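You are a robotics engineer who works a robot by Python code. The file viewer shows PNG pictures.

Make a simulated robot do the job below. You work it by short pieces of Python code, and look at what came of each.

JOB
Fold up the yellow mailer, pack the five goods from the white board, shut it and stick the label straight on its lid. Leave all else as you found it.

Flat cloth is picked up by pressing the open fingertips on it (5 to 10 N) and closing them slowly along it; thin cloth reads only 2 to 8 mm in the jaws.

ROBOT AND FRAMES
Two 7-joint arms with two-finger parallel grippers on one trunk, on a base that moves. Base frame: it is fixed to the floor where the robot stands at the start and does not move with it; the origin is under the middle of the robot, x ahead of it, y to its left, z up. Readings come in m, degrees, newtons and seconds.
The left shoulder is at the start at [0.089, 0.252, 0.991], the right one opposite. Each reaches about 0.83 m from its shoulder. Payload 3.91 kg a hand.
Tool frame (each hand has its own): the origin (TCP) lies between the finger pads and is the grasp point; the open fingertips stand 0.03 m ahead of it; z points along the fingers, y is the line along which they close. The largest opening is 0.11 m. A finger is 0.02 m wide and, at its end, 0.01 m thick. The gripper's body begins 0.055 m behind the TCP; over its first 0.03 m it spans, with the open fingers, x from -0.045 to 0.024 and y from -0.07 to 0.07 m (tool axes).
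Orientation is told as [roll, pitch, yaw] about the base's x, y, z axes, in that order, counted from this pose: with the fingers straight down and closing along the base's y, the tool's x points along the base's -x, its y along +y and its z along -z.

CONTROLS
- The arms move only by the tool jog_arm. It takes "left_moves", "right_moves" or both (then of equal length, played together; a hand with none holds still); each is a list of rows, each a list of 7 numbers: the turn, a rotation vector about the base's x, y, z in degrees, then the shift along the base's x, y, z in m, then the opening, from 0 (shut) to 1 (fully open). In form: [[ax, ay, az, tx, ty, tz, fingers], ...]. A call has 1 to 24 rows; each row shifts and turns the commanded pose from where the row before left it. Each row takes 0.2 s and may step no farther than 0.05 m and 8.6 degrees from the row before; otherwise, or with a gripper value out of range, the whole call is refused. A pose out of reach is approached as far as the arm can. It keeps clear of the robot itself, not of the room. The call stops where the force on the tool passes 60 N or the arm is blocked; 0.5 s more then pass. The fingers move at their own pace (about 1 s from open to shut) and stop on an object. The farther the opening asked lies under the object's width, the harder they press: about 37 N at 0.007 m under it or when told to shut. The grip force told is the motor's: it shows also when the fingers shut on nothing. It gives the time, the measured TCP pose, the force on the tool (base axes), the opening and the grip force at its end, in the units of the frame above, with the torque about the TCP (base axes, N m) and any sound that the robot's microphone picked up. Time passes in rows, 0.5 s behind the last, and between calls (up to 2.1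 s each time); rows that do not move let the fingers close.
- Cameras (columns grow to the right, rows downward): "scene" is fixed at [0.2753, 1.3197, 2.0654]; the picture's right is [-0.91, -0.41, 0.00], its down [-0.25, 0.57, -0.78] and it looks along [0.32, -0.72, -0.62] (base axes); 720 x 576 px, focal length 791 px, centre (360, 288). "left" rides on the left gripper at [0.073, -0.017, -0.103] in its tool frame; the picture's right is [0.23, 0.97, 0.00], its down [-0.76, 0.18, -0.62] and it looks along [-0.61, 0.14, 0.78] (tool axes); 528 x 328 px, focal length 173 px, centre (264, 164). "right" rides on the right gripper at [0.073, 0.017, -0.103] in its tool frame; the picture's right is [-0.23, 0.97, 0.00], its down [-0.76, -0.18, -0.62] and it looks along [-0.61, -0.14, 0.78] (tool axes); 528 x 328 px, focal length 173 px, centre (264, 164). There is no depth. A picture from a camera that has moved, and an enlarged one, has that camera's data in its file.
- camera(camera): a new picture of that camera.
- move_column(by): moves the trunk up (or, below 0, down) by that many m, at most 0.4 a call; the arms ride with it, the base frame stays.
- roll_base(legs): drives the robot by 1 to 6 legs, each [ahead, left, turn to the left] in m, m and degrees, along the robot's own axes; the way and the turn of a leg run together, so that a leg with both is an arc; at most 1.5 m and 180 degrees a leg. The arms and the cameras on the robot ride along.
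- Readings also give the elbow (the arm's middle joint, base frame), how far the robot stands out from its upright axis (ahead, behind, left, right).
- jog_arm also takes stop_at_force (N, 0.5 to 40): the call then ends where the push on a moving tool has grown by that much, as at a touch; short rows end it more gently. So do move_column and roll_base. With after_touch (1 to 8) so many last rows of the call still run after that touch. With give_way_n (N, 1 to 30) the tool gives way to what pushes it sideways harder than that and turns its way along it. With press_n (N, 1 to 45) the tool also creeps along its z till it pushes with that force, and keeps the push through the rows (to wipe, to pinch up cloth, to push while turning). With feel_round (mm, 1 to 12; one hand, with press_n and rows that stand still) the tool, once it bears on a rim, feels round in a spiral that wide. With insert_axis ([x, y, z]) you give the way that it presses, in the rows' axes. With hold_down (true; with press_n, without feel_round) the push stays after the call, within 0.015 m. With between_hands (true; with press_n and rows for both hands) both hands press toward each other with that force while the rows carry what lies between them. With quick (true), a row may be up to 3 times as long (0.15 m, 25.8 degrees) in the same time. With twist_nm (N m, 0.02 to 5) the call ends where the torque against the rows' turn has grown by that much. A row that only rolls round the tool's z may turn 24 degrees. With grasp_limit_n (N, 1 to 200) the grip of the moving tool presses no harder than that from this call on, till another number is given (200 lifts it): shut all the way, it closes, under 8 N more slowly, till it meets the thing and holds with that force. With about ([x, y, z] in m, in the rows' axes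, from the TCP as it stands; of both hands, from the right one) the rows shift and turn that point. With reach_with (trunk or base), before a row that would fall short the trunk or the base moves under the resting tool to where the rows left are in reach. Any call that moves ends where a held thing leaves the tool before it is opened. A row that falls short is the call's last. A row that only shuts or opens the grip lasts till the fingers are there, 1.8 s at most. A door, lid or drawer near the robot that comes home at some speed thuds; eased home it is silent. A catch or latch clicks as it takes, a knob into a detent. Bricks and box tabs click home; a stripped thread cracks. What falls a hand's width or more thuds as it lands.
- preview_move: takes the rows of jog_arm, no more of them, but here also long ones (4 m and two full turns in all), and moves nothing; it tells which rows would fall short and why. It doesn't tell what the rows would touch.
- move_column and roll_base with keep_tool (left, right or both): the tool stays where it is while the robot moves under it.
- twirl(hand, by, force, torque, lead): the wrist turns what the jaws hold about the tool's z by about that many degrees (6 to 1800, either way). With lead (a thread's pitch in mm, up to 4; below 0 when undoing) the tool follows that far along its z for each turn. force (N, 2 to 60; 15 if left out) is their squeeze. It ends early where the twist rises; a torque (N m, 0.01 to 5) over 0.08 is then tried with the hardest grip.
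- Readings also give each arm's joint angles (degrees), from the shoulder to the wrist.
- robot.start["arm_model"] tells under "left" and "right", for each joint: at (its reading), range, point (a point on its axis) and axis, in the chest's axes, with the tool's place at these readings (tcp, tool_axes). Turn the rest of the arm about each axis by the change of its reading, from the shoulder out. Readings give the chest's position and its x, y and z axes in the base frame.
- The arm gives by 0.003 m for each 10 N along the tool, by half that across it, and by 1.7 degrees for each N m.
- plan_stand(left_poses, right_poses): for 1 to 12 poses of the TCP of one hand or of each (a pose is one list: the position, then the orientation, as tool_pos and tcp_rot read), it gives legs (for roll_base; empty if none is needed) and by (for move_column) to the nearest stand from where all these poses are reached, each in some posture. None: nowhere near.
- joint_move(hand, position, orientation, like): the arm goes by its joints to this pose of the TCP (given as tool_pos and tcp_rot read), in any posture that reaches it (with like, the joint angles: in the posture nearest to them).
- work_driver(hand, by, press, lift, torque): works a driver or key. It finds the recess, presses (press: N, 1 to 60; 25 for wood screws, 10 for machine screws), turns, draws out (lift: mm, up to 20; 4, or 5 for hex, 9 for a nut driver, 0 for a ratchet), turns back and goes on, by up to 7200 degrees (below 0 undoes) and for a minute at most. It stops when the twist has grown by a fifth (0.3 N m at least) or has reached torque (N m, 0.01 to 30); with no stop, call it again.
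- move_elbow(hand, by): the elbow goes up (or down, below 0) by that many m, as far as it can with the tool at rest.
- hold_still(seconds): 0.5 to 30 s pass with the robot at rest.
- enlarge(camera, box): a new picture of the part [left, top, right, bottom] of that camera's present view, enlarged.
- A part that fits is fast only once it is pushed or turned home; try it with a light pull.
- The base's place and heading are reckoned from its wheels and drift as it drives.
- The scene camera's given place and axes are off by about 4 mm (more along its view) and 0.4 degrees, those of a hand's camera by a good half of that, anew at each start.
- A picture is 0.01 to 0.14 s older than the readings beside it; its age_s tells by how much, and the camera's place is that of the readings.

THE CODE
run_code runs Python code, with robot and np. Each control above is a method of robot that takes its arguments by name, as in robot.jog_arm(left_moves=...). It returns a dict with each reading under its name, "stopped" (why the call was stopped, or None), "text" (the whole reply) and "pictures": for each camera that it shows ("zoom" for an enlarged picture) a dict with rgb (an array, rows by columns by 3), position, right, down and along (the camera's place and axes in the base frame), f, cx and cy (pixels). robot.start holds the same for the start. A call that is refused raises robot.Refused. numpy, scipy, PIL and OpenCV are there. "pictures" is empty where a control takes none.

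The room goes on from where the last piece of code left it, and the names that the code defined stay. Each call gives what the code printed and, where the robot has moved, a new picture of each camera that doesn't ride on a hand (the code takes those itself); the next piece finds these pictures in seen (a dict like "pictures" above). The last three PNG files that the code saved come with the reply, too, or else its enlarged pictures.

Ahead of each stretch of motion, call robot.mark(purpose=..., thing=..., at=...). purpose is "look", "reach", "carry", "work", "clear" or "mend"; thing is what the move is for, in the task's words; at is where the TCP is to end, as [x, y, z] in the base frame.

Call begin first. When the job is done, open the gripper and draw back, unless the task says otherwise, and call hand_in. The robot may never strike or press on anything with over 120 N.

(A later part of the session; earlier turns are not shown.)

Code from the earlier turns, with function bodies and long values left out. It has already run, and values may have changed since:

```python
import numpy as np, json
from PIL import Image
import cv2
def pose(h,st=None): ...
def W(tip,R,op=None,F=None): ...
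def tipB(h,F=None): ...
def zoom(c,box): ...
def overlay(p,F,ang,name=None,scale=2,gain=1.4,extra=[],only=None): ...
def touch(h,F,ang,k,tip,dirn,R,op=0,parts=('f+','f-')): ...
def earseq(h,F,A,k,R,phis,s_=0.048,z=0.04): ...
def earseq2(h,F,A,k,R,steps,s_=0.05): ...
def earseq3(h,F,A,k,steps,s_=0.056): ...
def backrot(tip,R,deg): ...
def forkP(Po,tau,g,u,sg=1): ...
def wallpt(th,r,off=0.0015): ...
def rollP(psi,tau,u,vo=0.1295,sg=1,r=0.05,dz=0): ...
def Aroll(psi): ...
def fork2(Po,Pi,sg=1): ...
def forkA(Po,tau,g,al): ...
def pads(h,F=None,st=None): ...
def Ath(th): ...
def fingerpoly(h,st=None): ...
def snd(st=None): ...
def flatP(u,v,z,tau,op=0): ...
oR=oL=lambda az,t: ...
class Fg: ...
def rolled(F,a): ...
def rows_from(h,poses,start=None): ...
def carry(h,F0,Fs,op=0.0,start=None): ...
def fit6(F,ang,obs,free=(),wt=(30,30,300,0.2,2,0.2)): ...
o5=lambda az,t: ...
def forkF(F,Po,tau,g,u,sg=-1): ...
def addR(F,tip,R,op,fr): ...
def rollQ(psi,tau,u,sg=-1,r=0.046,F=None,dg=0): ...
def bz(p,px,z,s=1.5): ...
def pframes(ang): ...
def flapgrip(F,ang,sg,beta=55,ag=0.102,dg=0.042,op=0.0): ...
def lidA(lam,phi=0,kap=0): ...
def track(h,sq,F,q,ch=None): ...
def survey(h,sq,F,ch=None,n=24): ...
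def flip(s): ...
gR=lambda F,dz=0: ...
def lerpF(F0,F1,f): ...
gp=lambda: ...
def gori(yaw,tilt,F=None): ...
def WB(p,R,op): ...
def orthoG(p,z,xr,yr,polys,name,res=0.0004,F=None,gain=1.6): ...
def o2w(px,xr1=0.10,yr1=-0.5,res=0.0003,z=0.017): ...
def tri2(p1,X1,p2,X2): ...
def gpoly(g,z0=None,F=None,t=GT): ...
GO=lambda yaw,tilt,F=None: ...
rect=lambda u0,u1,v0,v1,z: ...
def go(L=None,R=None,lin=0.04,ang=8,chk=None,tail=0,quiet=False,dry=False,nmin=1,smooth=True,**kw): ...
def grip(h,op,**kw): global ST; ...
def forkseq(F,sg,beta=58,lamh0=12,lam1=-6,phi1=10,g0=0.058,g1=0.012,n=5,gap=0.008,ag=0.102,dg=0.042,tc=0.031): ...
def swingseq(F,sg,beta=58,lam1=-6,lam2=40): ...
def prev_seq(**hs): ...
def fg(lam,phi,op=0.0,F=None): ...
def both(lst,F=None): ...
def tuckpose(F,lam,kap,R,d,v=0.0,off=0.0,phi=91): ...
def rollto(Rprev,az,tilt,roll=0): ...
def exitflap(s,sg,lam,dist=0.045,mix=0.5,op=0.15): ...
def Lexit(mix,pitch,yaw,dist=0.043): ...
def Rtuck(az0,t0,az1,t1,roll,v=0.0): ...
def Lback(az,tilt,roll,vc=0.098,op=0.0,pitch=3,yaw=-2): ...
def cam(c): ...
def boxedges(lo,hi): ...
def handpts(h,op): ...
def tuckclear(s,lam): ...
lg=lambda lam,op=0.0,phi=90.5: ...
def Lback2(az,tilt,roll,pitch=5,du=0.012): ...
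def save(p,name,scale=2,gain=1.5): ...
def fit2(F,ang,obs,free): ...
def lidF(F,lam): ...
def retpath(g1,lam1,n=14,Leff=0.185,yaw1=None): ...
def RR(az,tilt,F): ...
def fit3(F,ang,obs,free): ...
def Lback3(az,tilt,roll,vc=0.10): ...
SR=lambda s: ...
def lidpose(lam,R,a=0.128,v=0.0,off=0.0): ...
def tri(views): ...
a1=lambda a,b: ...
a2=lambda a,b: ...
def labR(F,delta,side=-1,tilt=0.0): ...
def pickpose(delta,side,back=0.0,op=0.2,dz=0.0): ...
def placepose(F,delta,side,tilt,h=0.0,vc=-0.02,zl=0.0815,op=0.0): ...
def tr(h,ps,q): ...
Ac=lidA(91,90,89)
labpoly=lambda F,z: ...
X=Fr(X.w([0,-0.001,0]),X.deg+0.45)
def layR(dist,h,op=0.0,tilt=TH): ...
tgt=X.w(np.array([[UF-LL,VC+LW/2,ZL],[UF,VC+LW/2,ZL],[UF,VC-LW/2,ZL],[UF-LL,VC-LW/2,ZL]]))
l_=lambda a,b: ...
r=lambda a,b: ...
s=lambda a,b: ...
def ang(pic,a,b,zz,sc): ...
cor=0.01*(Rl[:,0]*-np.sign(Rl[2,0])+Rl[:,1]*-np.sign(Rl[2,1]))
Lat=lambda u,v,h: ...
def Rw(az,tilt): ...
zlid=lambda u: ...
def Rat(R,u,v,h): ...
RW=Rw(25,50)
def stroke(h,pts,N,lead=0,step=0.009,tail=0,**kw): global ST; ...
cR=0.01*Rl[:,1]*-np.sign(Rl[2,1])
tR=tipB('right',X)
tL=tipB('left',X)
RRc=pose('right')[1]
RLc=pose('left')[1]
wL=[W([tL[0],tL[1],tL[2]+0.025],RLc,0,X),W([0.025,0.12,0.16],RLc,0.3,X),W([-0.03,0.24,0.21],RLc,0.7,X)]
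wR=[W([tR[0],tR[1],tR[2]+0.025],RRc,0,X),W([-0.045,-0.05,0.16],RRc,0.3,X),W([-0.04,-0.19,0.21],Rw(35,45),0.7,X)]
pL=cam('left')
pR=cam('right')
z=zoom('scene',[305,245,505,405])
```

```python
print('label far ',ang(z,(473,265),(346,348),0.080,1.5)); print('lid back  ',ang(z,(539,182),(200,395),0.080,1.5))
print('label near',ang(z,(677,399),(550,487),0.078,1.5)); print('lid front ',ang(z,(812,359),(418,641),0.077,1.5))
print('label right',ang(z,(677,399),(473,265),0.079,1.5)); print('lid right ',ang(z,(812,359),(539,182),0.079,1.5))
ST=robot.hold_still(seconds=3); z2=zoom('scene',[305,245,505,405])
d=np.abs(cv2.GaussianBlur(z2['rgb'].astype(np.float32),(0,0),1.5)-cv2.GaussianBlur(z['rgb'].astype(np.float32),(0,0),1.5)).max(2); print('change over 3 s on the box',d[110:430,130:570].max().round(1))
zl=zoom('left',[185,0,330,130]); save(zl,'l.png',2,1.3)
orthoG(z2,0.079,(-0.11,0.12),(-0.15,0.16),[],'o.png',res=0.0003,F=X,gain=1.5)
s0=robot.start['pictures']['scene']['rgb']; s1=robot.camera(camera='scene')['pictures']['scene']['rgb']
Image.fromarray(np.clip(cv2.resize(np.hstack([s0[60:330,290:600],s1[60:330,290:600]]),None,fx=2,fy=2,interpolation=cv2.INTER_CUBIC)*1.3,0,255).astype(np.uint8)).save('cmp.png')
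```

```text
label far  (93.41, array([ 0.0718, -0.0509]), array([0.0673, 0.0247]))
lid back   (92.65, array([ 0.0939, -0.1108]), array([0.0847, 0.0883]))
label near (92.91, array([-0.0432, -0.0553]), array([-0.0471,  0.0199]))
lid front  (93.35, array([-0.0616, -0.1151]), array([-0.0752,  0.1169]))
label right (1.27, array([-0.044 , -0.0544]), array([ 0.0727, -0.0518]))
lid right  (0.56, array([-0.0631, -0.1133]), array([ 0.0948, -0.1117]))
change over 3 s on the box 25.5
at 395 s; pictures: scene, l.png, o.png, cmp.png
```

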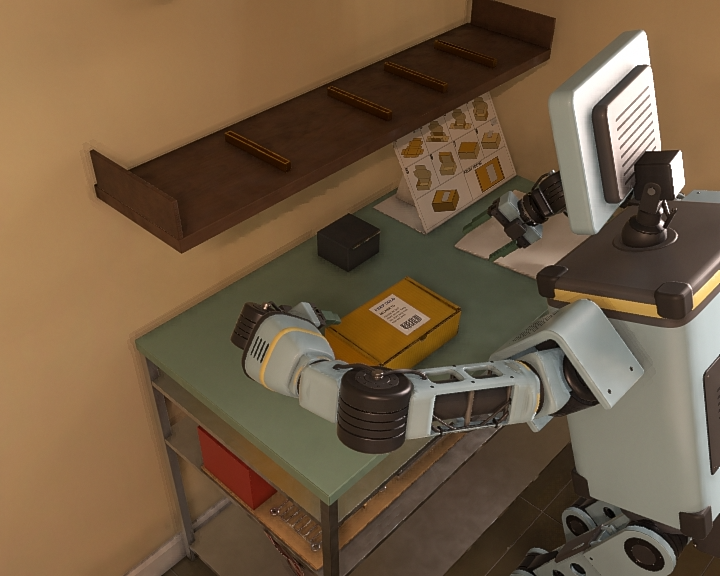

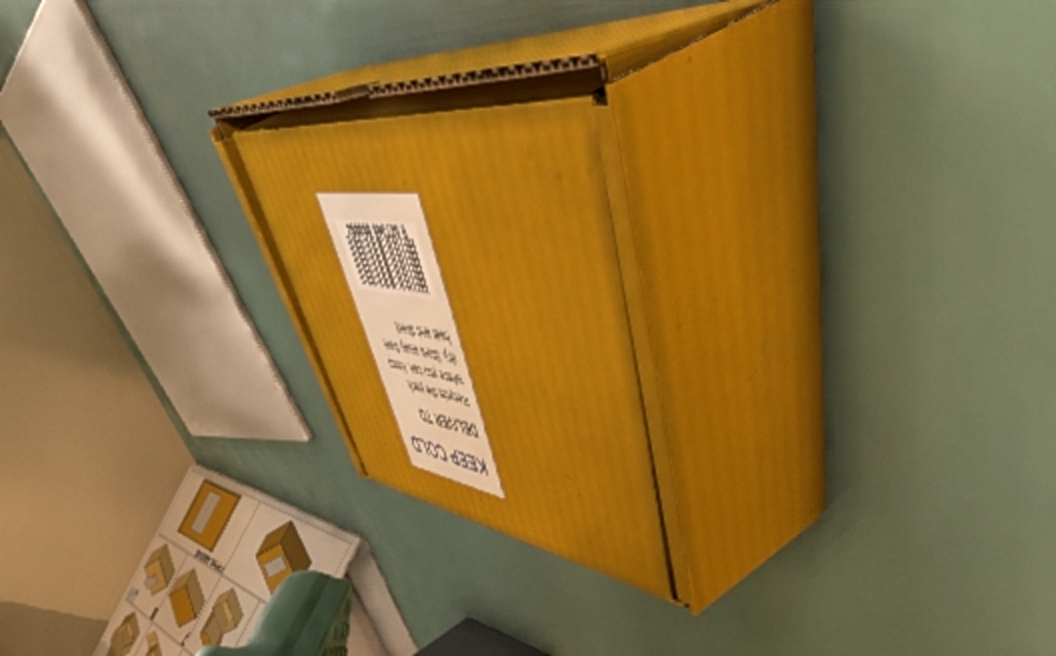

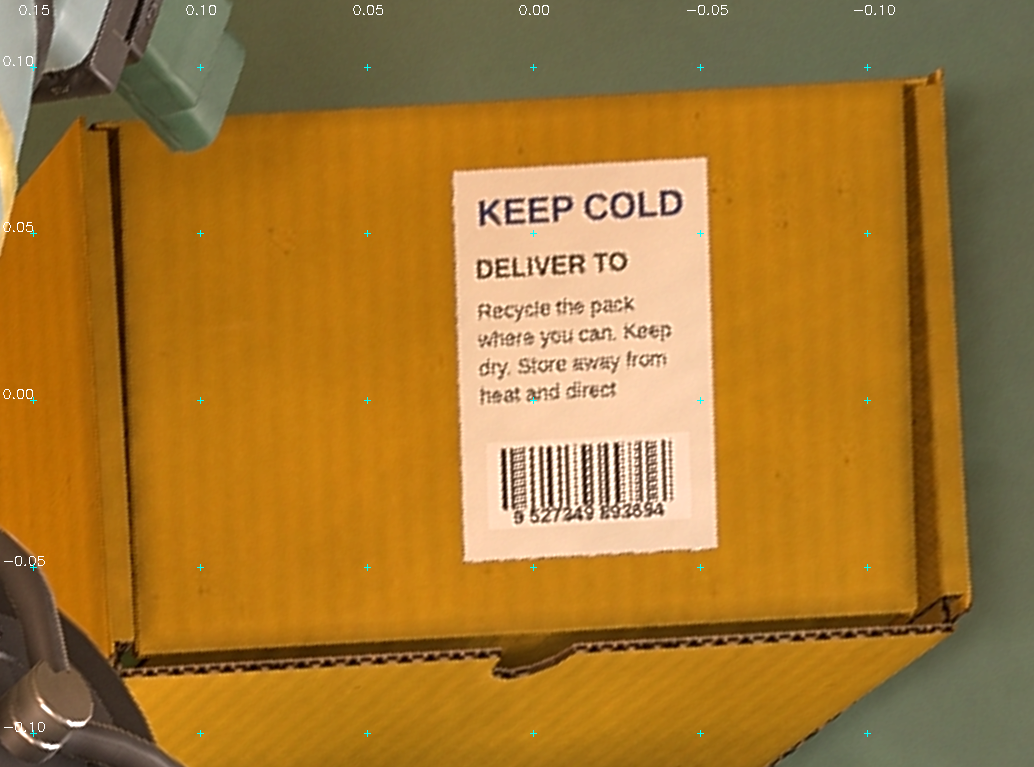

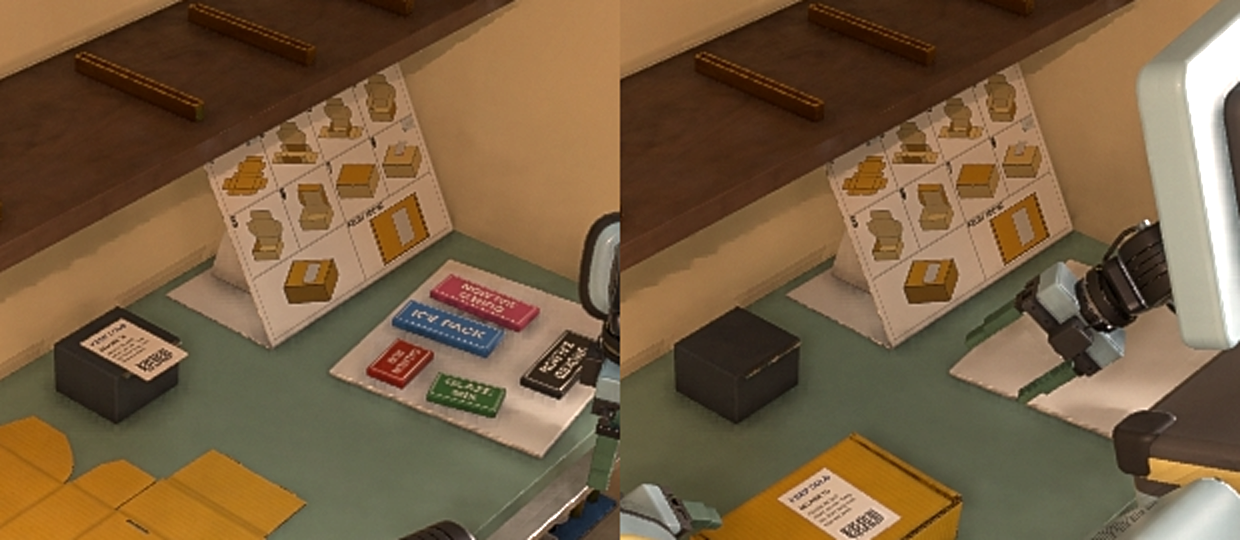

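Request:
hand_in()

```text
Handed in.
```

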